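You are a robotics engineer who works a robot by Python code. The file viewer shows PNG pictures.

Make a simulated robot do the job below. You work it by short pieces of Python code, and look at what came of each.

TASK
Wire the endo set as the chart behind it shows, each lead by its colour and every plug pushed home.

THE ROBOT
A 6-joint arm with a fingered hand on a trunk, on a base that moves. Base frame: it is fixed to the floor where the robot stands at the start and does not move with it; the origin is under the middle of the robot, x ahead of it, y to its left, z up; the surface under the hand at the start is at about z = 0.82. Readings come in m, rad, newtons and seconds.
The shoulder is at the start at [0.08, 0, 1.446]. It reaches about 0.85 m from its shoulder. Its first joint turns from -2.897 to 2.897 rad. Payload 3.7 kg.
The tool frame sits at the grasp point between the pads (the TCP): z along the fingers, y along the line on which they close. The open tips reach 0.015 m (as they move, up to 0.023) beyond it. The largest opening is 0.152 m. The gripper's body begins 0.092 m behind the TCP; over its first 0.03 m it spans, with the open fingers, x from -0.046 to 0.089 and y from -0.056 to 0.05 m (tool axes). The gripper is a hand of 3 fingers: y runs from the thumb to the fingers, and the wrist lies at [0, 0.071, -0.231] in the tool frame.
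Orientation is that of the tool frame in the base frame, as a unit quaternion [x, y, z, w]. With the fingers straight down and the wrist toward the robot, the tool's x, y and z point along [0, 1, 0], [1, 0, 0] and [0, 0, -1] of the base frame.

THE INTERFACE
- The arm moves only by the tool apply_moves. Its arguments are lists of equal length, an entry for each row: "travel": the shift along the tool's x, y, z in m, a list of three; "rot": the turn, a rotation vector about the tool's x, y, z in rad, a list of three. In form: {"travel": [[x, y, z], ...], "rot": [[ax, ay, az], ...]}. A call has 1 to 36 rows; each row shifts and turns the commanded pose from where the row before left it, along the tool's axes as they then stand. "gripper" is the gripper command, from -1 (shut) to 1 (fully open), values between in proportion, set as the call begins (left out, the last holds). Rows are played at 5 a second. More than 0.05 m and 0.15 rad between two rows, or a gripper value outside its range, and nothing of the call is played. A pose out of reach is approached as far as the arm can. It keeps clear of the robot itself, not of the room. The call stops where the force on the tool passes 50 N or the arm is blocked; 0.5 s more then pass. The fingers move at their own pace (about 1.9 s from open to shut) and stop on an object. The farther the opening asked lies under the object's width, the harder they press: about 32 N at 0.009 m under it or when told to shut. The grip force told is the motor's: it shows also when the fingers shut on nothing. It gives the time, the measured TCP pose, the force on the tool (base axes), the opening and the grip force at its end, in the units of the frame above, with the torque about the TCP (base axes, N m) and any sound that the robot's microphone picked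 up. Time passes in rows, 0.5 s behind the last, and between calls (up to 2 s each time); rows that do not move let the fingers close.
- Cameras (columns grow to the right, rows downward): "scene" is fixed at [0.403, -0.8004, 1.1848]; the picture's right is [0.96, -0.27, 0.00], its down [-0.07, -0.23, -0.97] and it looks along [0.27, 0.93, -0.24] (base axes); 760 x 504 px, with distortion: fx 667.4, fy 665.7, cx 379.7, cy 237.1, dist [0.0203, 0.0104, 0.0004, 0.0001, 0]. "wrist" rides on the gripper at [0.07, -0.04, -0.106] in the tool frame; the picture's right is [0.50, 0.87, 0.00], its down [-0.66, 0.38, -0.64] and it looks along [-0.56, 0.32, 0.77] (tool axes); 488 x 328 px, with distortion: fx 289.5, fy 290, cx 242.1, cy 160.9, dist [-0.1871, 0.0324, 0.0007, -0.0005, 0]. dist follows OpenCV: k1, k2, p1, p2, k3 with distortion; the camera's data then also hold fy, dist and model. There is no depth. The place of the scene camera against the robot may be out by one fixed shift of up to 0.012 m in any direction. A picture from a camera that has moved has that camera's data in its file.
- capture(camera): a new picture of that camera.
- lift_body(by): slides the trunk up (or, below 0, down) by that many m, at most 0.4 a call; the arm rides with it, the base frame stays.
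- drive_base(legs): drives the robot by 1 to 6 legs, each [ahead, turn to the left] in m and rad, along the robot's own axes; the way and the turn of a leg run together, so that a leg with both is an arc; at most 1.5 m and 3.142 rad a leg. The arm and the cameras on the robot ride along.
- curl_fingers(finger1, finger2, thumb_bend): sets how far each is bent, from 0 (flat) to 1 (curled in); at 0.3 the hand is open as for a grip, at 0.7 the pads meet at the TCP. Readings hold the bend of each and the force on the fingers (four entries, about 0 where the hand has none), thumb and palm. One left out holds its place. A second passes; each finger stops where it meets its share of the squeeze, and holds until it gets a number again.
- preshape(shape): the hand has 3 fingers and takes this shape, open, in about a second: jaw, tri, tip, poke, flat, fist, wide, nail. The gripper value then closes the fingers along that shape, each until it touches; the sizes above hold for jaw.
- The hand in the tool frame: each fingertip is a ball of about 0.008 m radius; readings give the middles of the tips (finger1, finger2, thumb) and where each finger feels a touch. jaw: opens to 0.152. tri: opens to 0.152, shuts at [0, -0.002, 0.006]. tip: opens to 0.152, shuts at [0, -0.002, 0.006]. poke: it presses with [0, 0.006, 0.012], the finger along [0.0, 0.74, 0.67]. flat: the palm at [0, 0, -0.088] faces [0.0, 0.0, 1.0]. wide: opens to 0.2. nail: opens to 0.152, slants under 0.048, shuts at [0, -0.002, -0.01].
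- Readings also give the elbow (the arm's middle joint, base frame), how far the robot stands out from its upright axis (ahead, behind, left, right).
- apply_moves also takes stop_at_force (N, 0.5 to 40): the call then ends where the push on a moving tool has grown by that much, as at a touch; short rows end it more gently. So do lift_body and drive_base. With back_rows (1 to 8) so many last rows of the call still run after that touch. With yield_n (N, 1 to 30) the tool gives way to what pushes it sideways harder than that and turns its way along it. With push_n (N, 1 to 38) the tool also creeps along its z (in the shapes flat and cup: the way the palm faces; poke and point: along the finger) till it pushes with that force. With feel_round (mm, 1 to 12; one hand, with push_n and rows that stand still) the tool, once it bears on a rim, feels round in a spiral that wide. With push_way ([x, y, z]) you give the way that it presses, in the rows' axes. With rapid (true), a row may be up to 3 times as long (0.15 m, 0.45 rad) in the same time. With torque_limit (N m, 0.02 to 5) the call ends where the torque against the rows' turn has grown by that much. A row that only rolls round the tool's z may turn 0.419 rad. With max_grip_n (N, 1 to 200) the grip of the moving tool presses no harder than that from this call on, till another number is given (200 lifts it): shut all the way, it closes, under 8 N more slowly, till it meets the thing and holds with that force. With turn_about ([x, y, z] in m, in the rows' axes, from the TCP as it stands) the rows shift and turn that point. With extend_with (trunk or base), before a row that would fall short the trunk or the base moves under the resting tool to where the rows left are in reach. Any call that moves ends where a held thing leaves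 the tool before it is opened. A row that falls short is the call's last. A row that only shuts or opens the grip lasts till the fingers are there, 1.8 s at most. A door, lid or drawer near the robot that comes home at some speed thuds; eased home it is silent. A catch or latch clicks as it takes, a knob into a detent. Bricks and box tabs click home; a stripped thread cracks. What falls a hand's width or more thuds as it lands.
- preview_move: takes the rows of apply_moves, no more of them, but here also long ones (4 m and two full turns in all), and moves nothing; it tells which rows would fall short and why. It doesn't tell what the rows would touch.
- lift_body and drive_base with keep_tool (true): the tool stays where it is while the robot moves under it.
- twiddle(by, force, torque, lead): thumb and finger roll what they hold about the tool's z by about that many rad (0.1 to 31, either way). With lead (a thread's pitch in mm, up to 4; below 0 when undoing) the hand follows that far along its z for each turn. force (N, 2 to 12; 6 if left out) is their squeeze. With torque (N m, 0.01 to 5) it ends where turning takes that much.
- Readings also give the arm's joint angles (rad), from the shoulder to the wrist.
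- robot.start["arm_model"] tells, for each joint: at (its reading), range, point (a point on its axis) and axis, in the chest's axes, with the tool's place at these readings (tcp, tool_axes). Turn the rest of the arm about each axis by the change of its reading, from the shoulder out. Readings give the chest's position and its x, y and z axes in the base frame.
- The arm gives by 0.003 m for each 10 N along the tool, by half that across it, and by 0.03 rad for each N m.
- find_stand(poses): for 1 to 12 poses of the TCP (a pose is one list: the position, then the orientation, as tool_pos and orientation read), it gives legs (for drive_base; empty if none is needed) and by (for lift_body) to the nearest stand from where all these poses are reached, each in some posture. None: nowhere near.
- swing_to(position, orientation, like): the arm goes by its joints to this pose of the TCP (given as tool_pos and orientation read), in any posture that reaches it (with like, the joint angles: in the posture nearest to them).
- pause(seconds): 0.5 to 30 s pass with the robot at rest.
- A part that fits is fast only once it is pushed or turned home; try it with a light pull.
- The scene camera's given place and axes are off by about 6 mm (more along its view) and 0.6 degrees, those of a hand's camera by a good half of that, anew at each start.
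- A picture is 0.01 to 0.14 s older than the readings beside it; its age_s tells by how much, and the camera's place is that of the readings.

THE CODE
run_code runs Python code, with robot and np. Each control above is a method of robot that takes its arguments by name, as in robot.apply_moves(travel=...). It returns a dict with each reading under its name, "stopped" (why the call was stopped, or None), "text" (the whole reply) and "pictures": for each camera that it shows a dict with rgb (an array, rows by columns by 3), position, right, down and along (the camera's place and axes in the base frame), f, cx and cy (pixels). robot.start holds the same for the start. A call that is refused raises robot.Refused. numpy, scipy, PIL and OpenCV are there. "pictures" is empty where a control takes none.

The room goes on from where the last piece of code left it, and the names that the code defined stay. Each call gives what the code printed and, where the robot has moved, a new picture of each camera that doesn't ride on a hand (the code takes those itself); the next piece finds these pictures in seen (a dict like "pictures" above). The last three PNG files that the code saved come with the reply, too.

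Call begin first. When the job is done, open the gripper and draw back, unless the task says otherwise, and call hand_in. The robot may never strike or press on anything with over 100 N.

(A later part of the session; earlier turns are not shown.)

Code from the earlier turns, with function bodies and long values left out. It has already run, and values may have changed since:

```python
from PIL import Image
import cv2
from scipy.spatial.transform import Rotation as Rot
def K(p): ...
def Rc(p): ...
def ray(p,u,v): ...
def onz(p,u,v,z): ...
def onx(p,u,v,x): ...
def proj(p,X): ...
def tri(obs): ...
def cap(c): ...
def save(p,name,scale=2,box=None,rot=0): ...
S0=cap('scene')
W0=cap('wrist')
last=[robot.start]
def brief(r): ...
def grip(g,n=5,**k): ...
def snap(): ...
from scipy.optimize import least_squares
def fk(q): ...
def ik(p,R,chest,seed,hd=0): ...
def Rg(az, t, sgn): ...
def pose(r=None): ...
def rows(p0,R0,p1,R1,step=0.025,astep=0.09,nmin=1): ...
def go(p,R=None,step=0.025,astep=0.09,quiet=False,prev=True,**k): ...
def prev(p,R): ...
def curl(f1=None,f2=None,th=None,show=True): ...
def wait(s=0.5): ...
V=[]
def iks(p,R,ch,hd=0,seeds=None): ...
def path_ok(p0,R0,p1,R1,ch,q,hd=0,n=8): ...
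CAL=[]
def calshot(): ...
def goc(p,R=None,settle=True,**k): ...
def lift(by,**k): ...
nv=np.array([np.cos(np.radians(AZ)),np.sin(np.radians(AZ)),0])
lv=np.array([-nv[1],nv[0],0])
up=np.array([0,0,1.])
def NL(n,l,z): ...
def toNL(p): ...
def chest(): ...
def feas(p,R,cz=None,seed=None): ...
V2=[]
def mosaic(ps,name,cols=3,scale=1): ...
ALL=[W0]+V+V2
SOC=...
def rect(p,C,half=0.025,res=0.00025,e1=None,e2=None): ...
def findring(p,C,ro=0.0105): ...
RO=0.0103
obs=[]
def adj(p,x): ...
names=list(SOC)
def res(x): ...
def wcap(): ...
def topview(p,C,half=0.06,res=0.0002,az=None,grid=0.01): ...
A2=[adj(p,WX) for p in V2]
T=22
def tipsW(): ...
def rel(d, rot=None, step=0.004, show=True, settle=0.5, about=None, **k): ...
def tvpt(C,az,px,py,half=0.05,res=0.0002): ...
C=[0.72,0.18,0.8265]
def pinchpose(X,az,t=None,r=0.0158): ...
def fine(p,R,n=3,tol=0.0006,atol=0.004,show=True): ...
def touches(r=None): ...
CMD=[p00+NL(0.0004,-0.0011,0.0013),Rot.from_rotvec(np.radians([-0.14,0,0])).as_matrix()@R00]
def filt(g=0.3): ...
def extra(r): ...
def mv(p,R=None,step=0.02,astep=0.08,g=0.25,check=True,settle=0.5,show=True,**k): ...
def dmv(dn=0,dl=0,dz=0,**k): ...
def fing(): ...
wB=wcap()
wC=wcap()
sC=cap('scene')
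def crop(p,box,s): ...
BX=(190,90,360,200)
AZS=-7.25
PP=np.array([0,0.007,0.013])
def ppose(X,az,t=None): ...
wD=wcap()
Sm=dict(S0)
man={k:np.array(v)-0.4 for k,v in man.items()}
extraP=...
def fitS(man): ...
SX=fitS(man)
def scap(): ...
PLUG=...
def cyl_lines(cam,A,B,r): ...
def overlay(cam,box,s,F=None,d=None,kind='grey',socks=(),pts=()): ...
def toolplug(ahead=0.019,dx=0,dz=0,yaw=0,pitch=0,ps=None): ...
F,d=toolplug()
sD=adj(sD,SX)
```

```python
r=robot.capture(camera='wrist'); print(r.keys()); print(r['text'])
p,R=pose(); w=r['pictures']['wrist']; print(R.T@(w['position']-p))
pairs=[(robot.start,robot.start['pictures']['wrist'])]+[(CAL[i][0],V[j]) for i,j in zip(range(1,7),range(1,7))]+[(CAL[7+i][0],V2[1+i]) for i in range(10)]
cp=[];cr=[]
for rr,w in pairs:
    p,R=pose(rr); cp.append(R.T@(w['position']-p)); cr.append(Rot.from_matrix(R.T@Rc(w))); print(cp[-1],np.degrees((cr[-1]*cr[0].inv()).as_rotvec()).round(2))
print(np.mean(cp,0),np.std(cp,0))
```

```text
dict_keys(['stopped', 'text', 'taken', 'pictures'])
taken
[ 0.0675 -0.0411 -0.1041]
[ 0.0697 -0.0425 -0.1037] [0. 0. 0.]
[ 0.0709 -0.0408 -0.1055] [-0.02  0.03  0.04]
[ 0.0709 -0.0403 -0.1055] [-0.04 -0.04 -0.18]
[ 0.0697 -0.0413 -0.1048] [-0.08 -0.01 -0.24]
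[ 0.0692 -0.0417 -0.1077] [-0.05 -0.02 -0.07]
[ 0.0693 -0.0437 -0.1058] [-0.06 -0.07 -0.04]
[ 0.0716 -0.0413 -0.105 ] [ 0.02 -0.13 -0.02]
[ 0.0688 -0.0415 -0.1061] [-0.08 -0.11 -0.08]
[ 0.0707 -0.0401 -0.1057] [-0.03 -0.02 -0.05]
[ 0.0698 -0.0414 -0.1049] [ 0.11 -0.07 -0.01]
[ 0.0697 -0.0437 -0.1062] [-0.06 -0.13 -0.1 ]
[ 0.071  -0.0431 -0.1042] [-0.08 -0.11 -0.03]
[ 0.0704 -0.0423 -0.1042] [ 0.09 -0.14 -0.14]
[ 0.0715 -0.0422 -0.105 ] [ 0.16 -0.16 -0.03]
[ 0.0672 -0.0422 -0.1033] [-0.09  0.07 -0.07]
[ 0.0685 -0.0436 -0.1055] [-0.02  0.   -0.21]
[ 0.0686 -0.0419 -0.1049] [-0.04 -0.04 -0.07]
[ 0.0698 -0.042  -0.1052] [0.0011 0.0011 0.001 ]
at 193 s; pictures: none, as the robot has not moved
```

```python
cp=np.array(cp); CP0=cp.mean(0); CR0=Rot.concatenate(cr).mean().as_matrix()
def fuse(rr,w):
    # tool pose from the picture's camera data, averaged with the reading
    Rw=Rc(w)@CR0.T; U,_,Vt=np.linalg.svd(Rw); Rw=U@Vt
    pw=w['position']-Rw@CP0
    if rr is None: return pw,Rw
    p,R=pose(rr)
    Rm=Rot.from_matrix([R,Rw]).mean().as_matrix()
    return (p+w['position']-Rm@CP0)/2,Rm
def mkcam(w,ps,x):
    p,R=ps; q=dict(w); q['position']=p+R@(CP0+CR0@x[:3]); R2=R@CR0@Rot.from_rotvec(x[3:6]).as_matrix()
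    q['right'],q['down'],q['along']=R2.T; q['tool']=ps; return q
rd={id(w):rr for rr,w in pairs}; rd[id(W0)]=robot.start; rd[id(V[0])]=None
PS=[fuse(rd.get(id(w)),w) for w in ALL]
I=(np.zeros(3),np.eye(3))
# plug features on the table (body centres by colour centroid are biased, so use relief/body joints marked in the top views)
def tv_uv(i,Cc,az,px,py): return proj(A2[i],tvpt(Cc,az,px,py))[0]
off=len(ALL)-len(V2)
Cr=[0.60,-0.235,0.829]
tab=[(0,0.8265,[(1,tv_uv(1,C,60,(152+378)/3,(200+190)/3)),(2,tv_uv(2,C,60,(905-752+1125-752)/3,(198+187)/3)),(4,tv_uv(4,C,60,(143+365)/3,(958-752+945-752)/3))]),
     (1,0.8265,[(1,tv_uv(1,C,60,(160+388)/3,(488+480)/3)),(2,tv_uv(2,C,60,(915-752+1135-752)/3,(483+475)/3)),(4,tv_uv(4,C,60,(150+372)/3,(1242-752+1234-752)/3))]),
     (2,0.826,[(7,tv_uv(7,Cr,-120,(174+321)/2,(679+692)/2-501)),(8,tv_uv(8,Cr,-120,(680+816)/2-501,(687+697)/2-501)),(9,tv_uv(9,Cr,-120,(1163+1300)/2-1002,(700+712)/2-501))])]
views=sorted(set(o[0] for o in obs)|set(off+i for t in tab for i,_ in t[2]))
sym=[(np.array([-0.0731,0.0422,0.006]),241.6),(np.array([-0.0122,0.0072,0.010]),241.5),(np.array([-0.04,0.0231,-0.08]),241.3)]
def unpack(x):
    return x[:6],x[6:30].reshape(-1,3),x[30:36].reshape(-1,2),x[36:].reshape(-1,6)
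def res(x):
    cx,X,Tb,dv=unpack(x); P={}
    for k,i in enumerate(views):
        P[i]=mkcam(ALL[i],(PS[i][0]+dv[k,:3],Rot.from_rotvec(dv[k,3:]).as_matrix()@PS[i][1]),cx)
    r=[(proj(P[i],X[names.index(n)])[0]-uv)/0.2 for i,n,uv,_ in obs]
    r+=[(proj(P[off+i],[*Tb[j],z])[0]-uv)/0.6 for j,z,ob in tab for i,uv in ob]
    c=mkcam(W0,I,cx); r.append([(proj(c,Xs)[0,0]-u)/0.7 for Xs,u in sym])
    a=proj(c,[[0.0731,0.0422,0.007],[0,-0.0844,0.007]]); r.append([((a[0,0]+a[1,0])/2-241.6)/0.8,(a[0,1]-a[1,1]-0.6)/0.8])
    r+=[dv[:,:3].ravel()/0.0006,dv[:,3:].ravel()/0.0012,cx[:3]/0.003,cx[3:]/0.006,(X[:,2]-X[:,2].mean())/0.0002]
    return np.concatenate(r)
x0=np.r_[np.zeros(6),np.concatenate([SOC[n] for n in names]),[.69,.18,.72,.16,.61,-.24],np.zeros(6*len(views))]
s=least_squares(res,x0,loss='soft_l1',f_scale=2,x_scale=0.001)
cx,X,Tb,dv=unpack(s.x); cov=np.linalg.inv(s.jac.T@s.jac)
print(cx,np.sqrt(np.diag(cov))[:9],'cam in tool',CP0+CR0@cx[:3],'rms',np.sqrt(np.mean(s.fun[:120]**2)),dv.std(0))
for n,Xi in zip(names,X): print(n,toNL(Xi),np.round((toNL(Xi)-toNL(SOC[n]))*1e3,1))
print(s.fun[120:143].round(1)); print(proj(mkcam(W0,I,cx),[[0.0731,0.0422,0.006],[0,-0.0844,0.006]]))
```

```text
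[ 0.0013 -0.001  -0.0034 -0.0069  0.0019 -0.0021] [0.0003 0.0005 0.0004 0.001  0.0011 0.0009 0.0008 0.0005 0.0005] cam in tool [ 0.073  -0.0424 -0.1072] rms 0.25095343876204573 [0.0005 0.0003 0.0005 0.0003 0.0004 0.0004]
drive [0.7597 0.3913 0.8584] [-0.6  1.7 -0.9]
motor [0.7606 0.2713 0.8584] [ 0.1  1.6 -0.7]
pedal [0.7612 0.2113 0.8584] [ 0.3  2.  -0.9]
mlink [0.7616 0.1514 0.8584] [ 0.5  1.8 -0.6]
alink [0.7626 0.0495 0.8584] [0.7 1.5 0.2]
lip [0.763  0.0013 0.8584] [-0.1  1.6  0.7]
file [ 0.7633 -0.0468  0.8584] [0.  1.9 0.8]
test [ 0.7641 -0.1488  0.8584] [0.5 2.  0.6]
[-1.3  0.1  0.2  0.3  0.1 -1.  -1.  -0.3 -0.1 -0.   0.9 -0.6 -0.1 -0.6  0.4  0.   0.4  0.5  0.2  1.1  0.5  0.5  0.5]
[[411.0683  65.7618]
 [ 72.8808  64.7872]]
at 193 s; pictures: none, as the robot has not moved
```

```python
CX=cx.copy(); AZS=-7.13; ns=np.array([np.cos(np.radians(AZS)),np.sin(np.radians(AZS)),0])
for n,Xi in zip(names,X): SOC[n]=Xi.copy()
extraP=[(np.r_[Tb[0],0.8265],extraP[0][1]),(np.r_[Tb[1],0.8265],extraP[1][1]),(np.r_[Tb[2],0.826],np.array([260+1080/6-.4,270+1040/6-.4]))]
SX=fitS(man)
def wcap():
    w=cap('wrist'); return mkcam(w,fuse(last[0],w),CX)
def look(kind='grey',sock='drive',wbox=(190,90,360,200),show=True,**k):
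    w=wcap(); s_=scap(); F,d=toolplug(ps=w['tool'],**k)
    u,v=proj(s_,F)[0]; sb=(int(u)-35,int(v)-22,int(u)+45,int(v)+23)
    if show:
        Image.fromarray(overlay(w,wbox,8,F,d,kind,socks=[SOC[sock]])).save('a.png')
        Image.fromarray(overlay(s_,sb,16,F,d,kind,socks=[SOC[sock]])).save('b.png')
    print('tool',toNL(w['tool'][0]),'cmd',toNL(CMD[0]),'tip-socket mm',np.round(toNL(F+d*PLUG[kind]['l']-SOC[sock])*1e3,1),'dir',toNL(d),'sbox',sb)
    return w,s_
wD,sD=look(dz=-0.0015)
```

```text
[-0.0012 -0.006   0.0057 -0.0086 -0.0116  0.0096] [-0.08 -0.1  -0.12  0.06 -0.08 -0.01 -0.09 -0.07  0.07 -0.05  0.17  0.22  0.01  0.07  0.05 -0.02  0.25 -0.05  0.06  0.22 -0.23 -0.33 -0.04 -0.2
  0.19 -0.29 -0.39  0.32]
tool [0.6844 0.3907 0.8698] cmd [0.6839 0.3901 0.8691] tip-socket mm [-19.   -0.5   0.6] dir [1.     0.0012 0.0025] sbox (377, 233, 457, 278)
at 193 s; pictures: a.png, b.png
```

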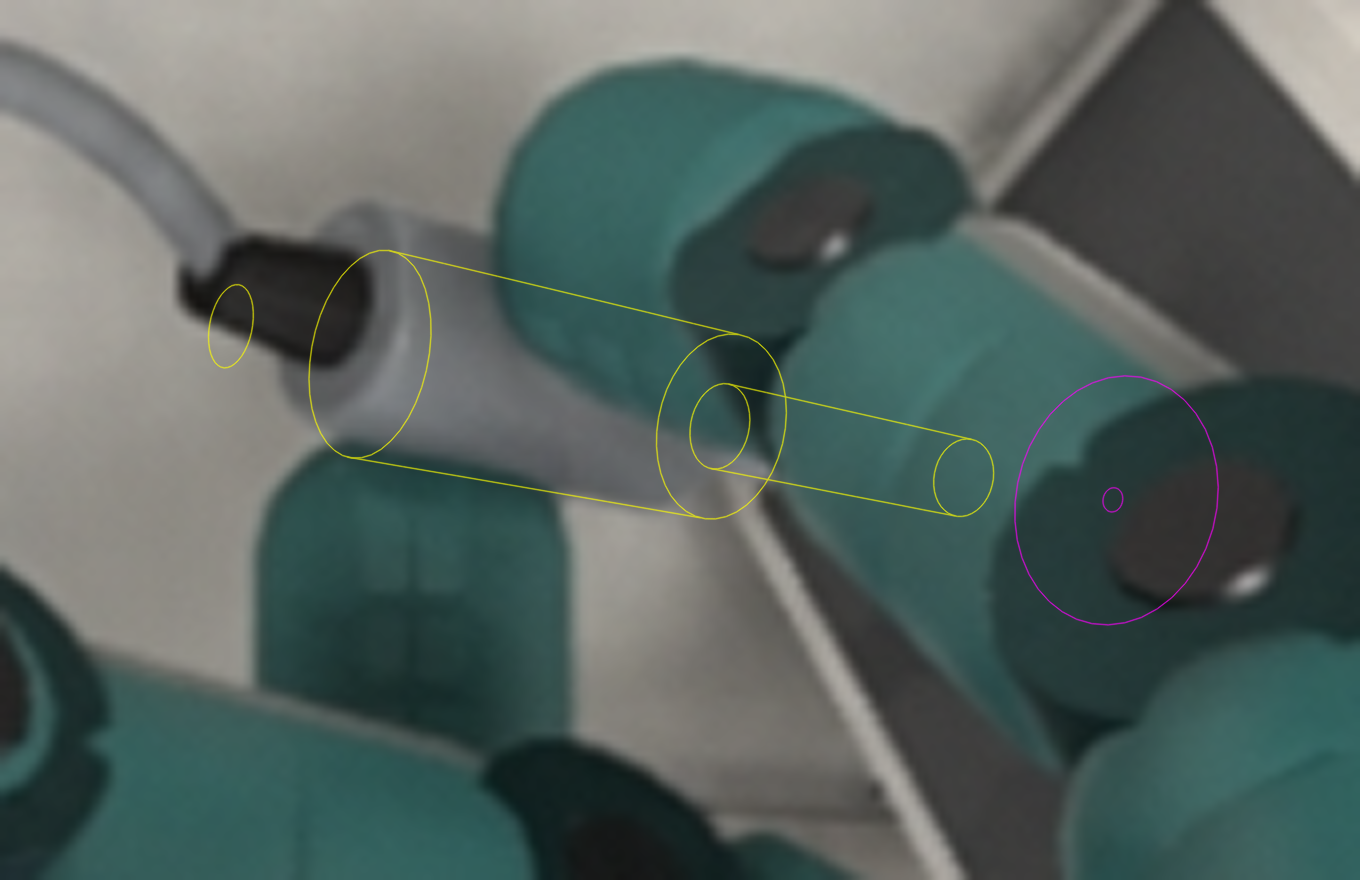

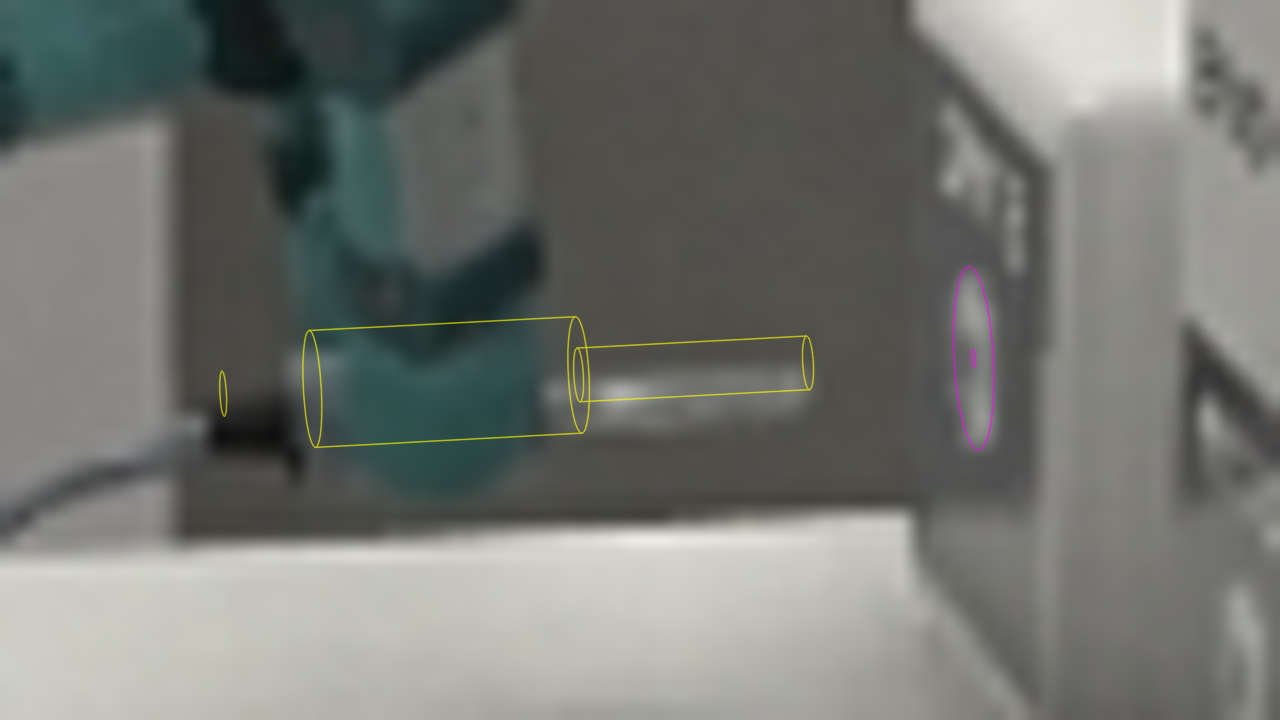

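```python
def dline(cam,A,B,uv):
    a,b=proj(cam,[A,B]); d=(b-a)/np.linalg.norm(b-a); e=np.array(uv)-a; return d[0]*e[1]-d[1]*e[0]
def fitplug(w,s_,kind,wb,ws,sb,ss,rear=None,relend=None,lower=(),upper=(),wpin=(),saxis=(),stip=None,prior=(0.019,0,-0.003,0,0)):
    g=PLUG[kind]
    W=lambda q:(np.array(q)+0.5)/ws-0.5+wb[:2]; S=lambda q:(np.array(q)+0.5)/ss-0.5+sb[:2]
    def f(x):
        F,d=toolplug(*x[:5],ps=w['tool']); r=[]
        if rear is not None: r+=list((proj(w,F-d*g['L'])[0]-W(rear))/0.5)
        if relend is not None: r.append(dline(w,F-d*(g['L']+g['rel']),F-d*g['L'],W(relend))/0.6)
        L=cyl_lines(w,F-d*g['L'],F,g['R']+x[5])[:2]; L.sort(key=lambda X:proj(w,X[0])[0,1])
        r+=[dline(w,L[1][0],L[1][-1],W(q))/0.4 for q in lower]+[dline(w,L[0][0],L[0][-1],W(q))/0.4 for q in upper]
        r+=[dline(w,F,F+d*g['l'],W(q))/0.4 for q in wpin]
        r+=[dline(s_,F-d*0.04,F+d*0.02,S(q))/0.25 for q in saxis]
        if stip is not None: r.append((proj(s_,F+d*g['l'])[0,0]-S((stip,0))[0])/0.7)
        return np.r_[r,(x[:5]-prior)/[0.005,0.001,0.003,4,5],x[5]/0.0003]
    s=least_squares(f,np.r_[prior,0],x_scale=[.001,.001,.001,1,1,.001]); sd=np.sqrt(np.diag(np.linalg.inv(s.jac.T@s.jac)))
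    print('fit',s.x,'sd',sd,'res',s.fun.round(1))
    return dict(zip(['ahead','dx','dz','yaw','pitch'],s.x[:5]))
HP=fitplug(wD,sD,'grey',BX,8,(377,233),16,rear=(343,312),relend=(203,275),lower=[(560,488),(640,506)],upper=[(385,205),(495,235)],saxis=[(600,402),(790,388),(250,428)],stip=812)
wD,sD=look(**HP)
```

```text
fit [ 0.0186 -0.0007 -0.005  -2.4788  1.9171  0.0008] sd [0.0004 0.0002 0.0003 0.6585 0.5233 0.0001] res [ 0.   0.1  0.4  0.7  0.2  0.4 -1.3  0.1  0.1  0.2 -0.2 -0.1 -0.7 -0.7 -0.6  0.4  2.6]
tool [0.6844 0.3907 0.8698] cmd [0.6839 0.3901 0.8691] tip-socket mm [-19.3  -3.2  -1.4] dir [ 0.9985 -0.0419  0.036 ] sbox (377, 235, 457, 280)
at 193 s; pictures: a.png, b.png
```

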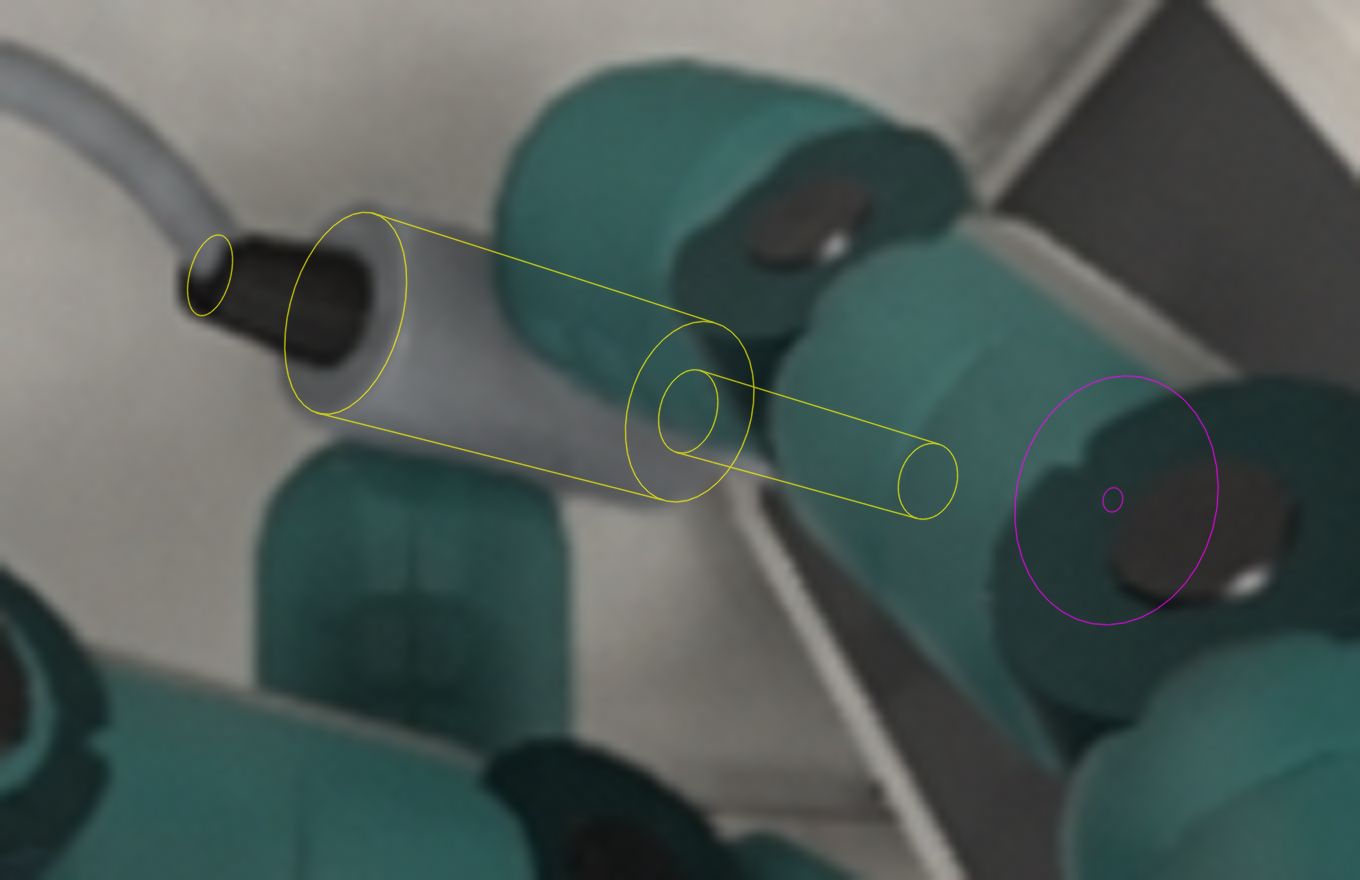

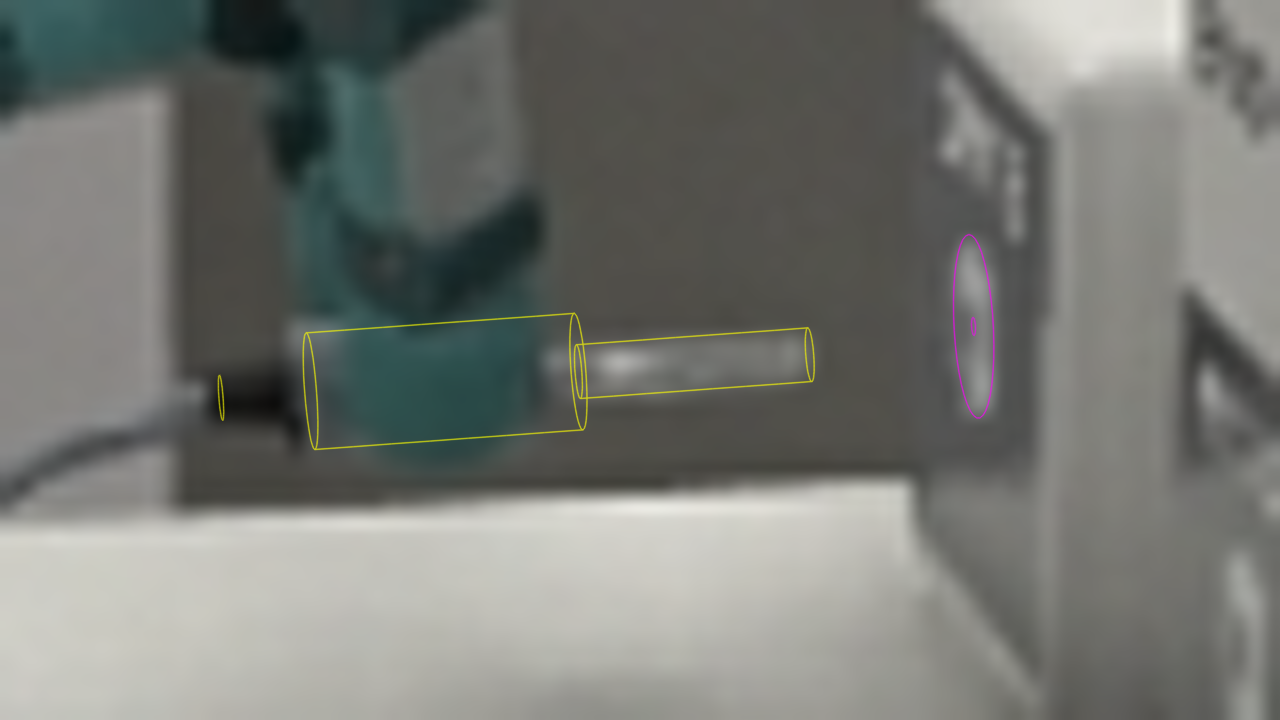

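```python
PLUG['grey']['R']=0.007
def aim(kind,sock,gap,dl=0,dz=0,**k):
    # tool pose that puts the pin tip gap in front of the socket, along the normal
    Ft,dt=toolplug(ps=I,**HP); tip=Ft+dt*PLUG[kind]['l']
    R=Rg(AZS,T,1); d=R@dt; c=np.cross(d,ns); R=Rot.from_rotvec(c/np.linalg.norm(c)*np.arcsin(np.linalg.norm(c))).as_matrix()@R
    return SOC[sock]-ns*gap+lv*dl+up*dz-R@tip,R
p,R=aim('grey','drive',0.010); mv(p,R,step=0.003); mv(p,R)
p,R=aim('grey','drive',0.004); mv(p,R,step=0.002); fing()
wD,sD=look(**HP)
```

```text
NL [0.6937 0.3913 0.8716] err [-0.4  0.4 -1.6] [0.3 0.  0.2] F [ 0.3 -0.4 -0.3] ff [6.6, 6.4] q5 -1.627 ['touch: [[0.0074, 0.0067, 0.0124], [-0.0066, 0.0073, 0.0131], -]']
NL [0.6936 0.3913 0.8716] err [-0.5  0.4 -1.6] [0.3 0.  0.2] F [ 0.4  0.3 -0.2] ff [6.7, 6.3] q5 -1.627 ['touch: [[0.0073, 0.0073, 0.0128], [-0.0069, 0.0071, 0.0131], -]']
NL [0.7026 0.3892 0.874 ] err [ 2.5 -1.7  0.8] [0.3 0.  0.2] F [-0.2 -0.1 -0.5] ff [6.7, 6.4] q5 -1.609 ['touch: [[0.0073, 0.0065, 0.0137], [-0.0066, 0.0069, 0.0131], -]']
tips [[0.0127, 0.0071, 0.0113], [-0.0122, 0.0075, 0.01]] ['touch: [[0.0071, 0.0066, 0.0132], [-0.0077, 0.0068, 0.0132], -]'] ff [6.7, 6.4, 0.0] bend [0.64, 0.65, 0.99]
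tool [0.7034 0.3894 0.8739] cmd [0.7007 0.3905 0.8734] tip-socket mm [-0.7 -1.4  0.7] dir [0.9999 0.0111 0.0002] sbox (387, 233, 467, 278)
at 198 s; pictures: scene, a.png, b.png
```

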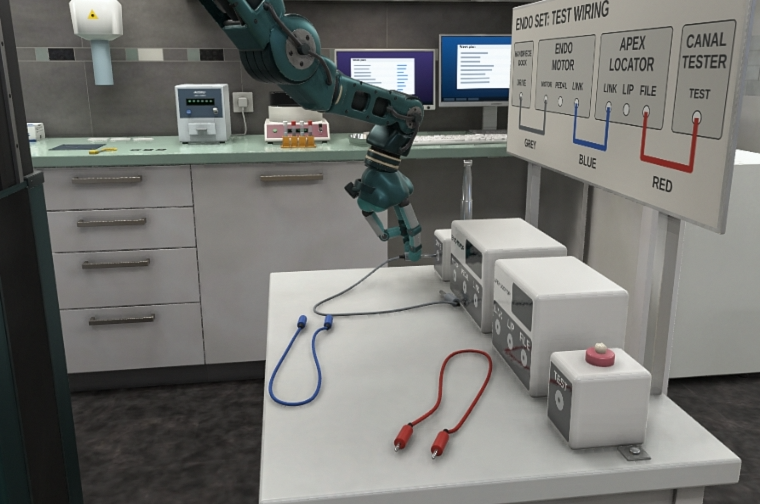

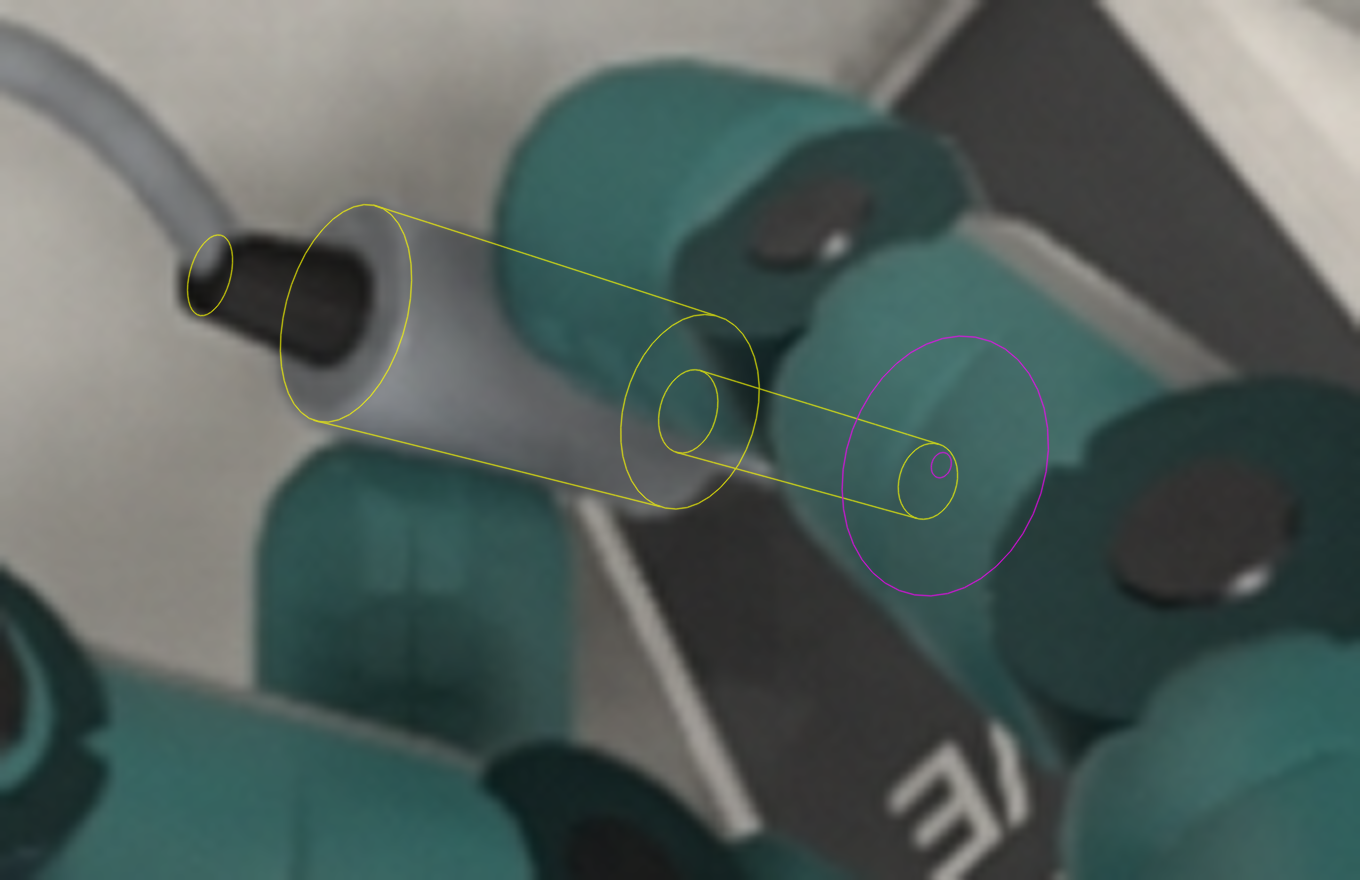

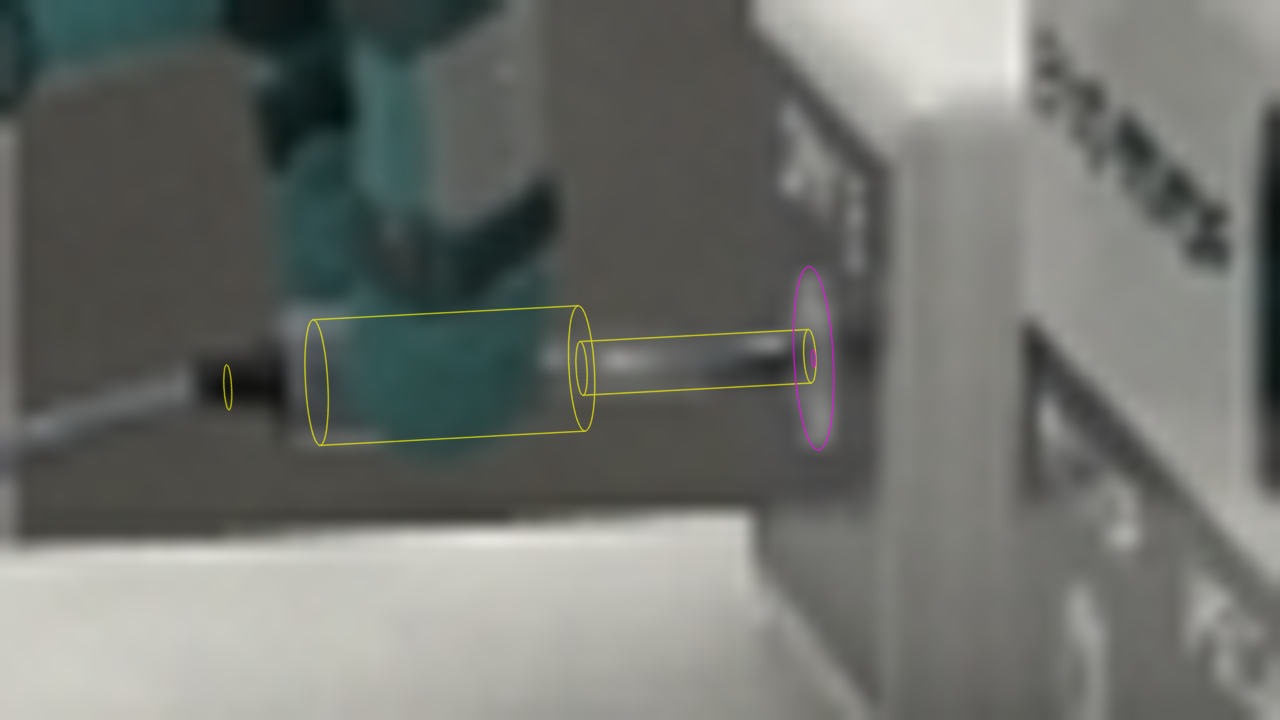

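```python
def push(dist,f=4,step=0.001,**k): return mv(CMD[0]+ns*dist,step=step,stop_at_force=f,g=0,check=False,**k)
push(0.012,3.5); fing()
wD,sD=look(**HP)
```

```text
NL [0.7123 0.3907 0.8741] err [-0.5  0.1  0.7] [0.2 0.  0.1] F [ 0.4 -0.2 -0.4] ff [6.6, 6.4] q5 -1.557 ['touch: [[0.0069, 0.007, 0.0132], [-0.0067, 0.0062, 0.0118], -]']
tips [[0.0127, 0.0071, 0.0113], [-0.0122, 0.0075, 0.01]] ['touch: [[0.0069, 0.0071, 0.0126], [-0.0059, 0.0066, 0.0115], -]'] ff [6.6, 6.4, 0.0] bend [0.64, 0.65, 0.99]
tool [0.7131 0.3898 0.8735] cmd [0.7127 0.3906 0.8734] tip-socket mm [ 9.  -1.   0.3] dir [ 0.9999  0.0104 -0.0002] sbox (393, 233, 473, 278)
at 201 s; pictures: scene, a.png, b.png
```

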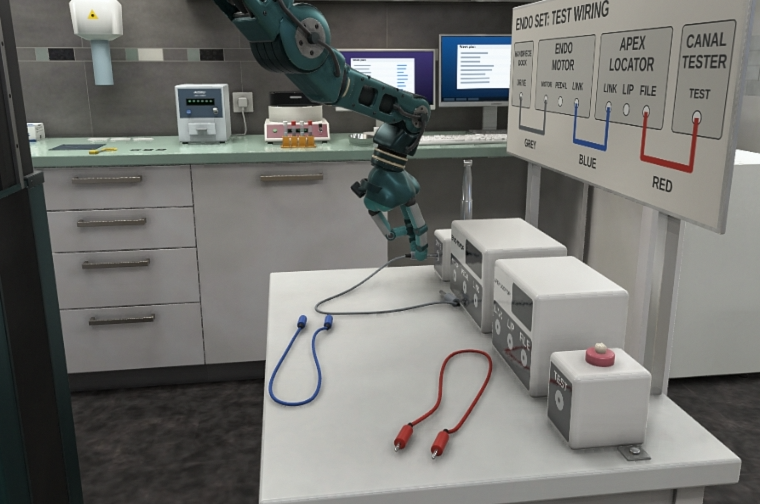

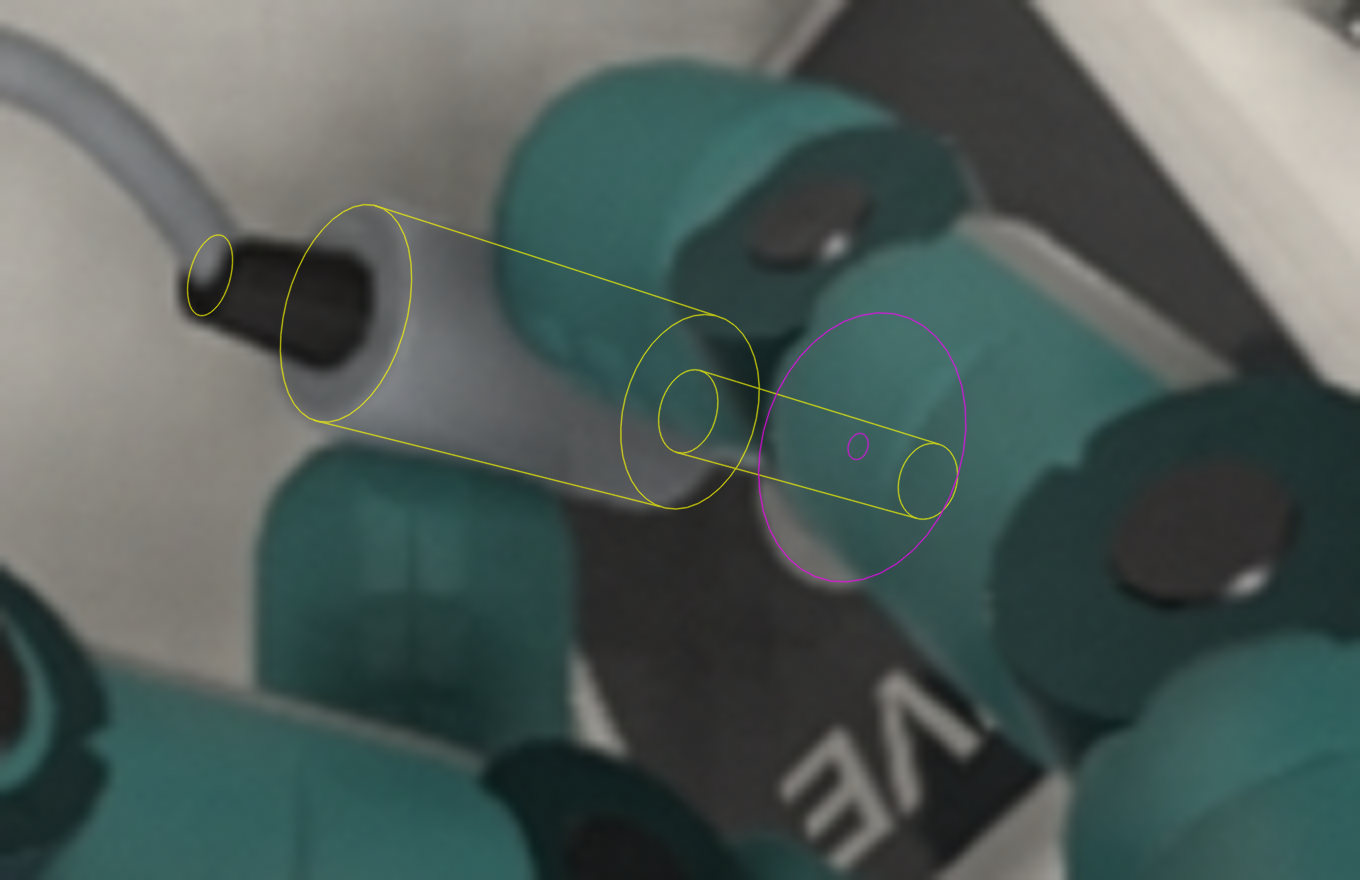

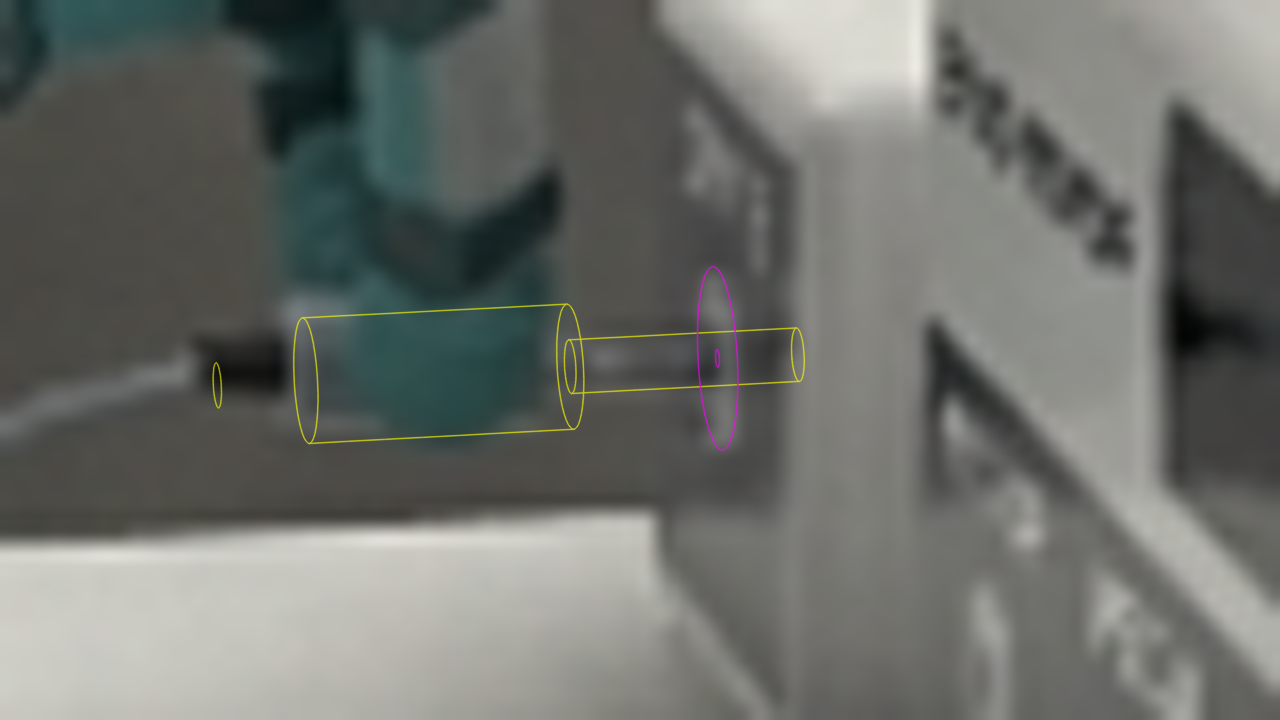

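```python
dmv(dz=-0.001,g=0)
for i in range(5):
    r=push(0.004,5); 
    if r['stopped']: break
fing()
wD,sD=look(**HP)
```

```text
NL [0.7132 0.3917 0.8743] err [0.4 1.  1.9] [0.2 0.  0.1] F [-0.5 -0.3 -0.2] ff [6.7, 6.5] q5 -1.55 ['touch: [[0.0075, 0.0065, 0.0133], [-0.0064, 0.0061, 0.0113], -]']
NL [0.7153 0.3906 0.8728] err [-1.4 -0.   0.4] [0.1 0.1 0.1] F [-3.1  0.   0.1] ff [7.5, 7.6] q5 -1.52 ['touch: [[0.0071, 0.0068, 0.0128], [-0.0064, 0.0057, 0.0124], -]']
NL [0.7203 0.3917 0.872 ] err [-0.4  1.  -0.4] [ 0.1  0.  -0.1] F [-3.4 -0.5  0.1] ff [7.6, 7.9] q5 -1.464 ['touch: [[0.0075, 0.0068, 0.0137], [-0.0059, 0.006, 0.0122], -]']
NL [0.7224 0.3914 0.874 ] err [-2.4  0.6  1.6] [0.1 0.1 0.1] F [-5.6 -0.  -0.4] ff [8.0, 8.0] q5 -1.442 ['touch: [[0.0065, 0.0071, 0.0135], [-0.0057, 0.0058, 0.0121], -]']
NL [0.7275 0.3908 0.8754] err [-1.2 -0.   3. ] [-0.2 -0.1 -0.1] F [-3.2 -0.9  3.4] ff [6.1, 6.9] q5 -1.365 ['touch: [[0.0062, 0.0052, 0.0134], [-0.0062, 0.0081, 0.0181], -]']
NL [0.7299 0.3896 0.8776] err [-2.8 -1.2  5.2] [-0.1 -0.1 -0.1] F [-3.6 -0.   3.4] ff [5.9, 6.3] q5 -1.395 ['touch: [[0.0063, 0.0063, 0.0164], [-0.0053, 0.0087, 0.0187], -]']
tips [[0.01, 0.0061, 0.0103], [-0.0095, 0.0048, 0.0094]] ['touch: [[0.0056, 0.0065, 0.0162], [-0.0059, 0.0079, 0.0184], -]'] ff [5.9, 6.3, 0.0] bend [0.66, 0.68, 1.0]
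tool [0.7298 0.3898 0.8769] cmd [0.7327 0.3908 0.8724] tip-socket mm [25.8 -1.3  3.8] dir [1.     0.0075 0.0023] sbox (402, 231, 482, 276)
at 211 s; pictures: scene, a.png, b.png
```

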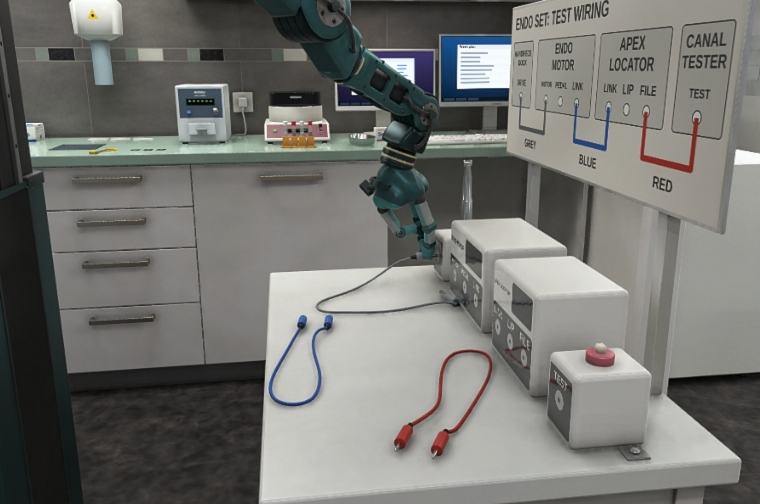

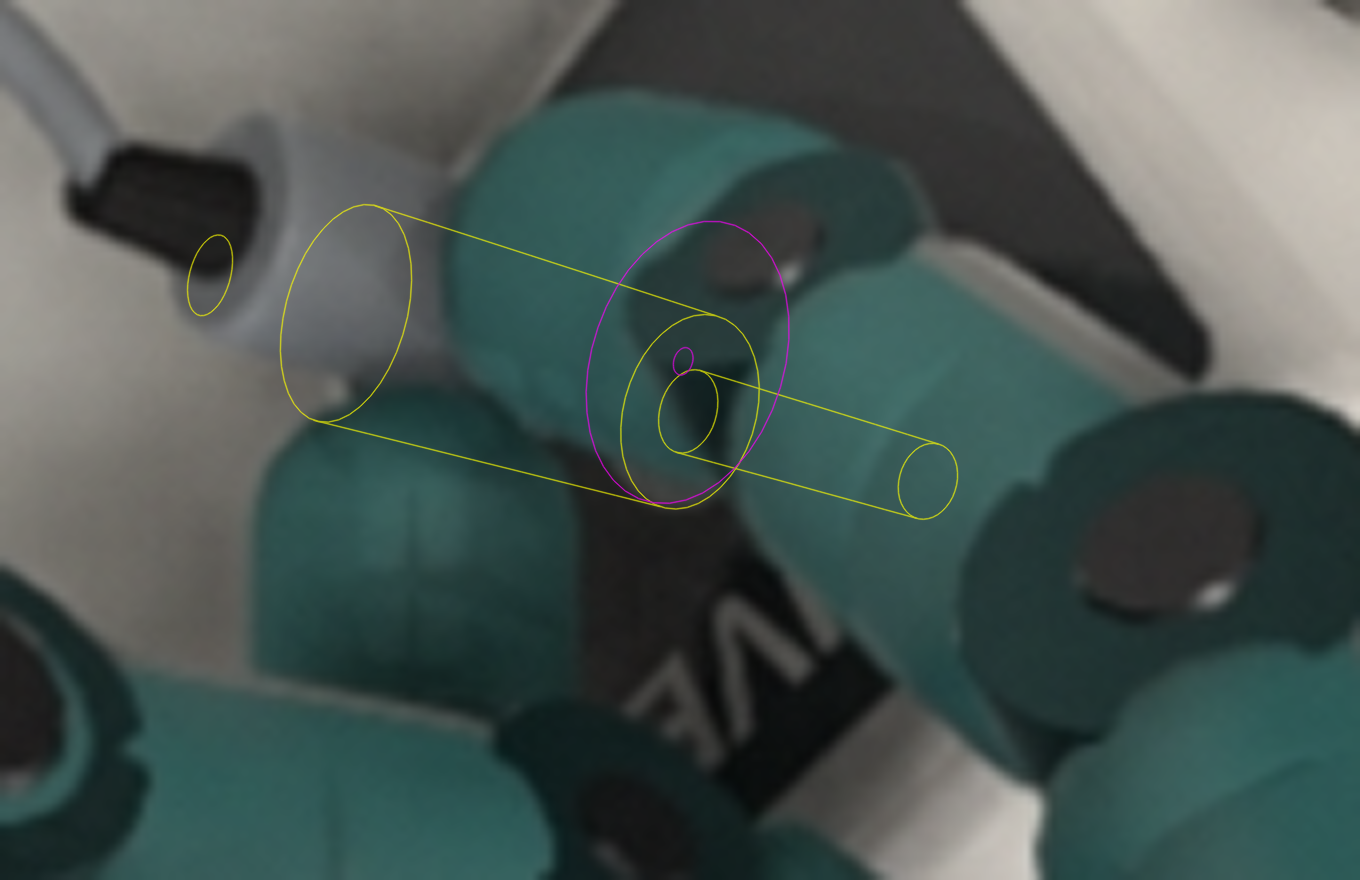

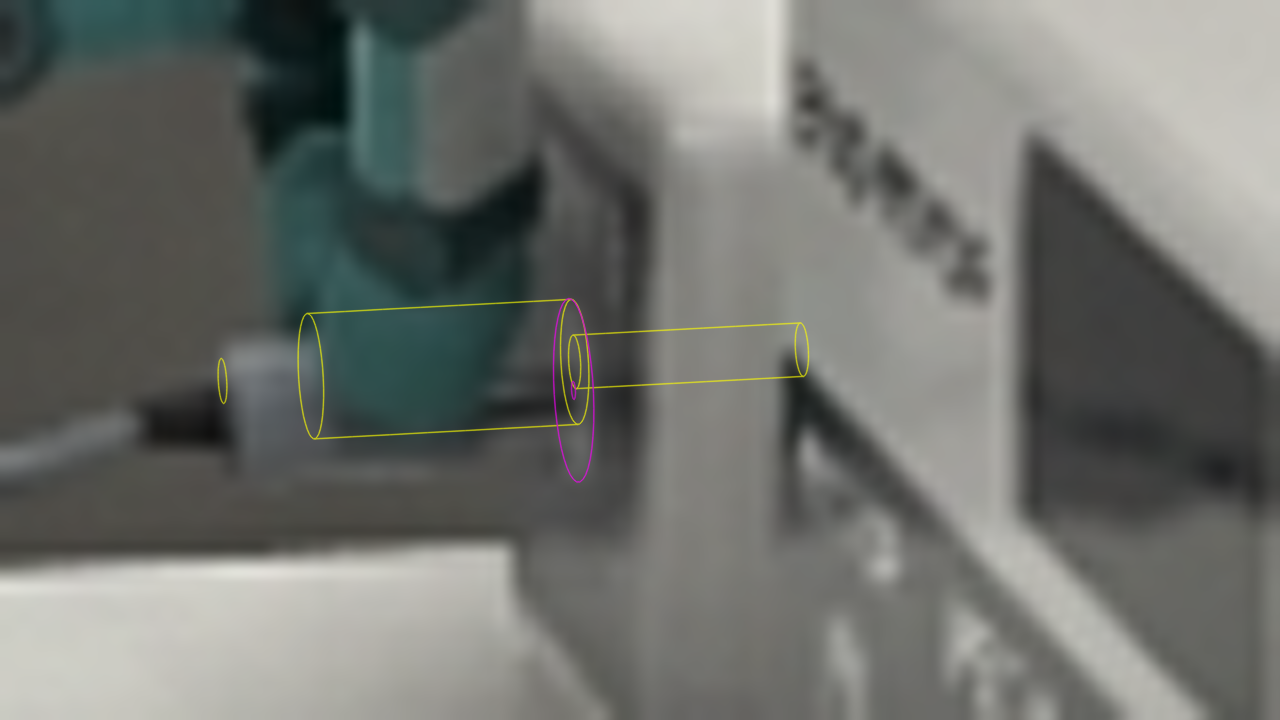

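```python
print(last[0]['joint angles'])
dmv(dn=-0.002,dz=0.003,g=0)
curl(0.62,0.62); wait(0.5)
dmv(dn=-0.032,dz=0.002,step=0.004)
r=lift(-0.03,keep_tool=True); print(extra(r),last[0]['joint angles']); filt(0.6)
w=wcap(); s_=scap()
Fm=SOC['drive']-ns*0.008
Image.fromarray(overlay(w,BX,8,Fm,ns,'grey',socks=[SOC['drive']])).save('a.png')
Image.fromarray(overlay(s_,(390,231,470,276),16,Fm,ns,'grey',socks=[SOC['drive']])).save('b.png')
```

```text
[-0.648, 0.833, 0.0, 0.267, 0.192, -1.395, 0.524]
NL [0.7306 0.3912 0.8811] err [-0.2  0.4  5.7] [-0.  -0.4 -0.1] F [0.4 0.4 3.3] ff [0.0, 0.0] q5 -1.466 []
curl [0.62, 0.62, 1.0] [[0.021, 0.0125, 0.0069], [-0.0199, 0.0116, 0.0056], [0.0006, 0.0295, -0.0405]] [0.1, 0.1, 0.0, 0.0, 0.0, 0.1] F [0.2, 0.1, 1.3] None
NL [0.6962 0.3892 0.8806] err [-2.5 -1.6  3.2] [-0.2 -0.1 -0.3] F [-0.1  0.   0.1] ff [0.0, 0.0] q5 -1.663 []
lift None [0.7418, 0.2939, 0.8801] [0.2502, 0.064, 1.4423]
[] [-0.689, 0.545, 0.0, 0.979, 0.208, -1.803, 0.646]
at 218 s; pictures: scene, a.png, b.png
```

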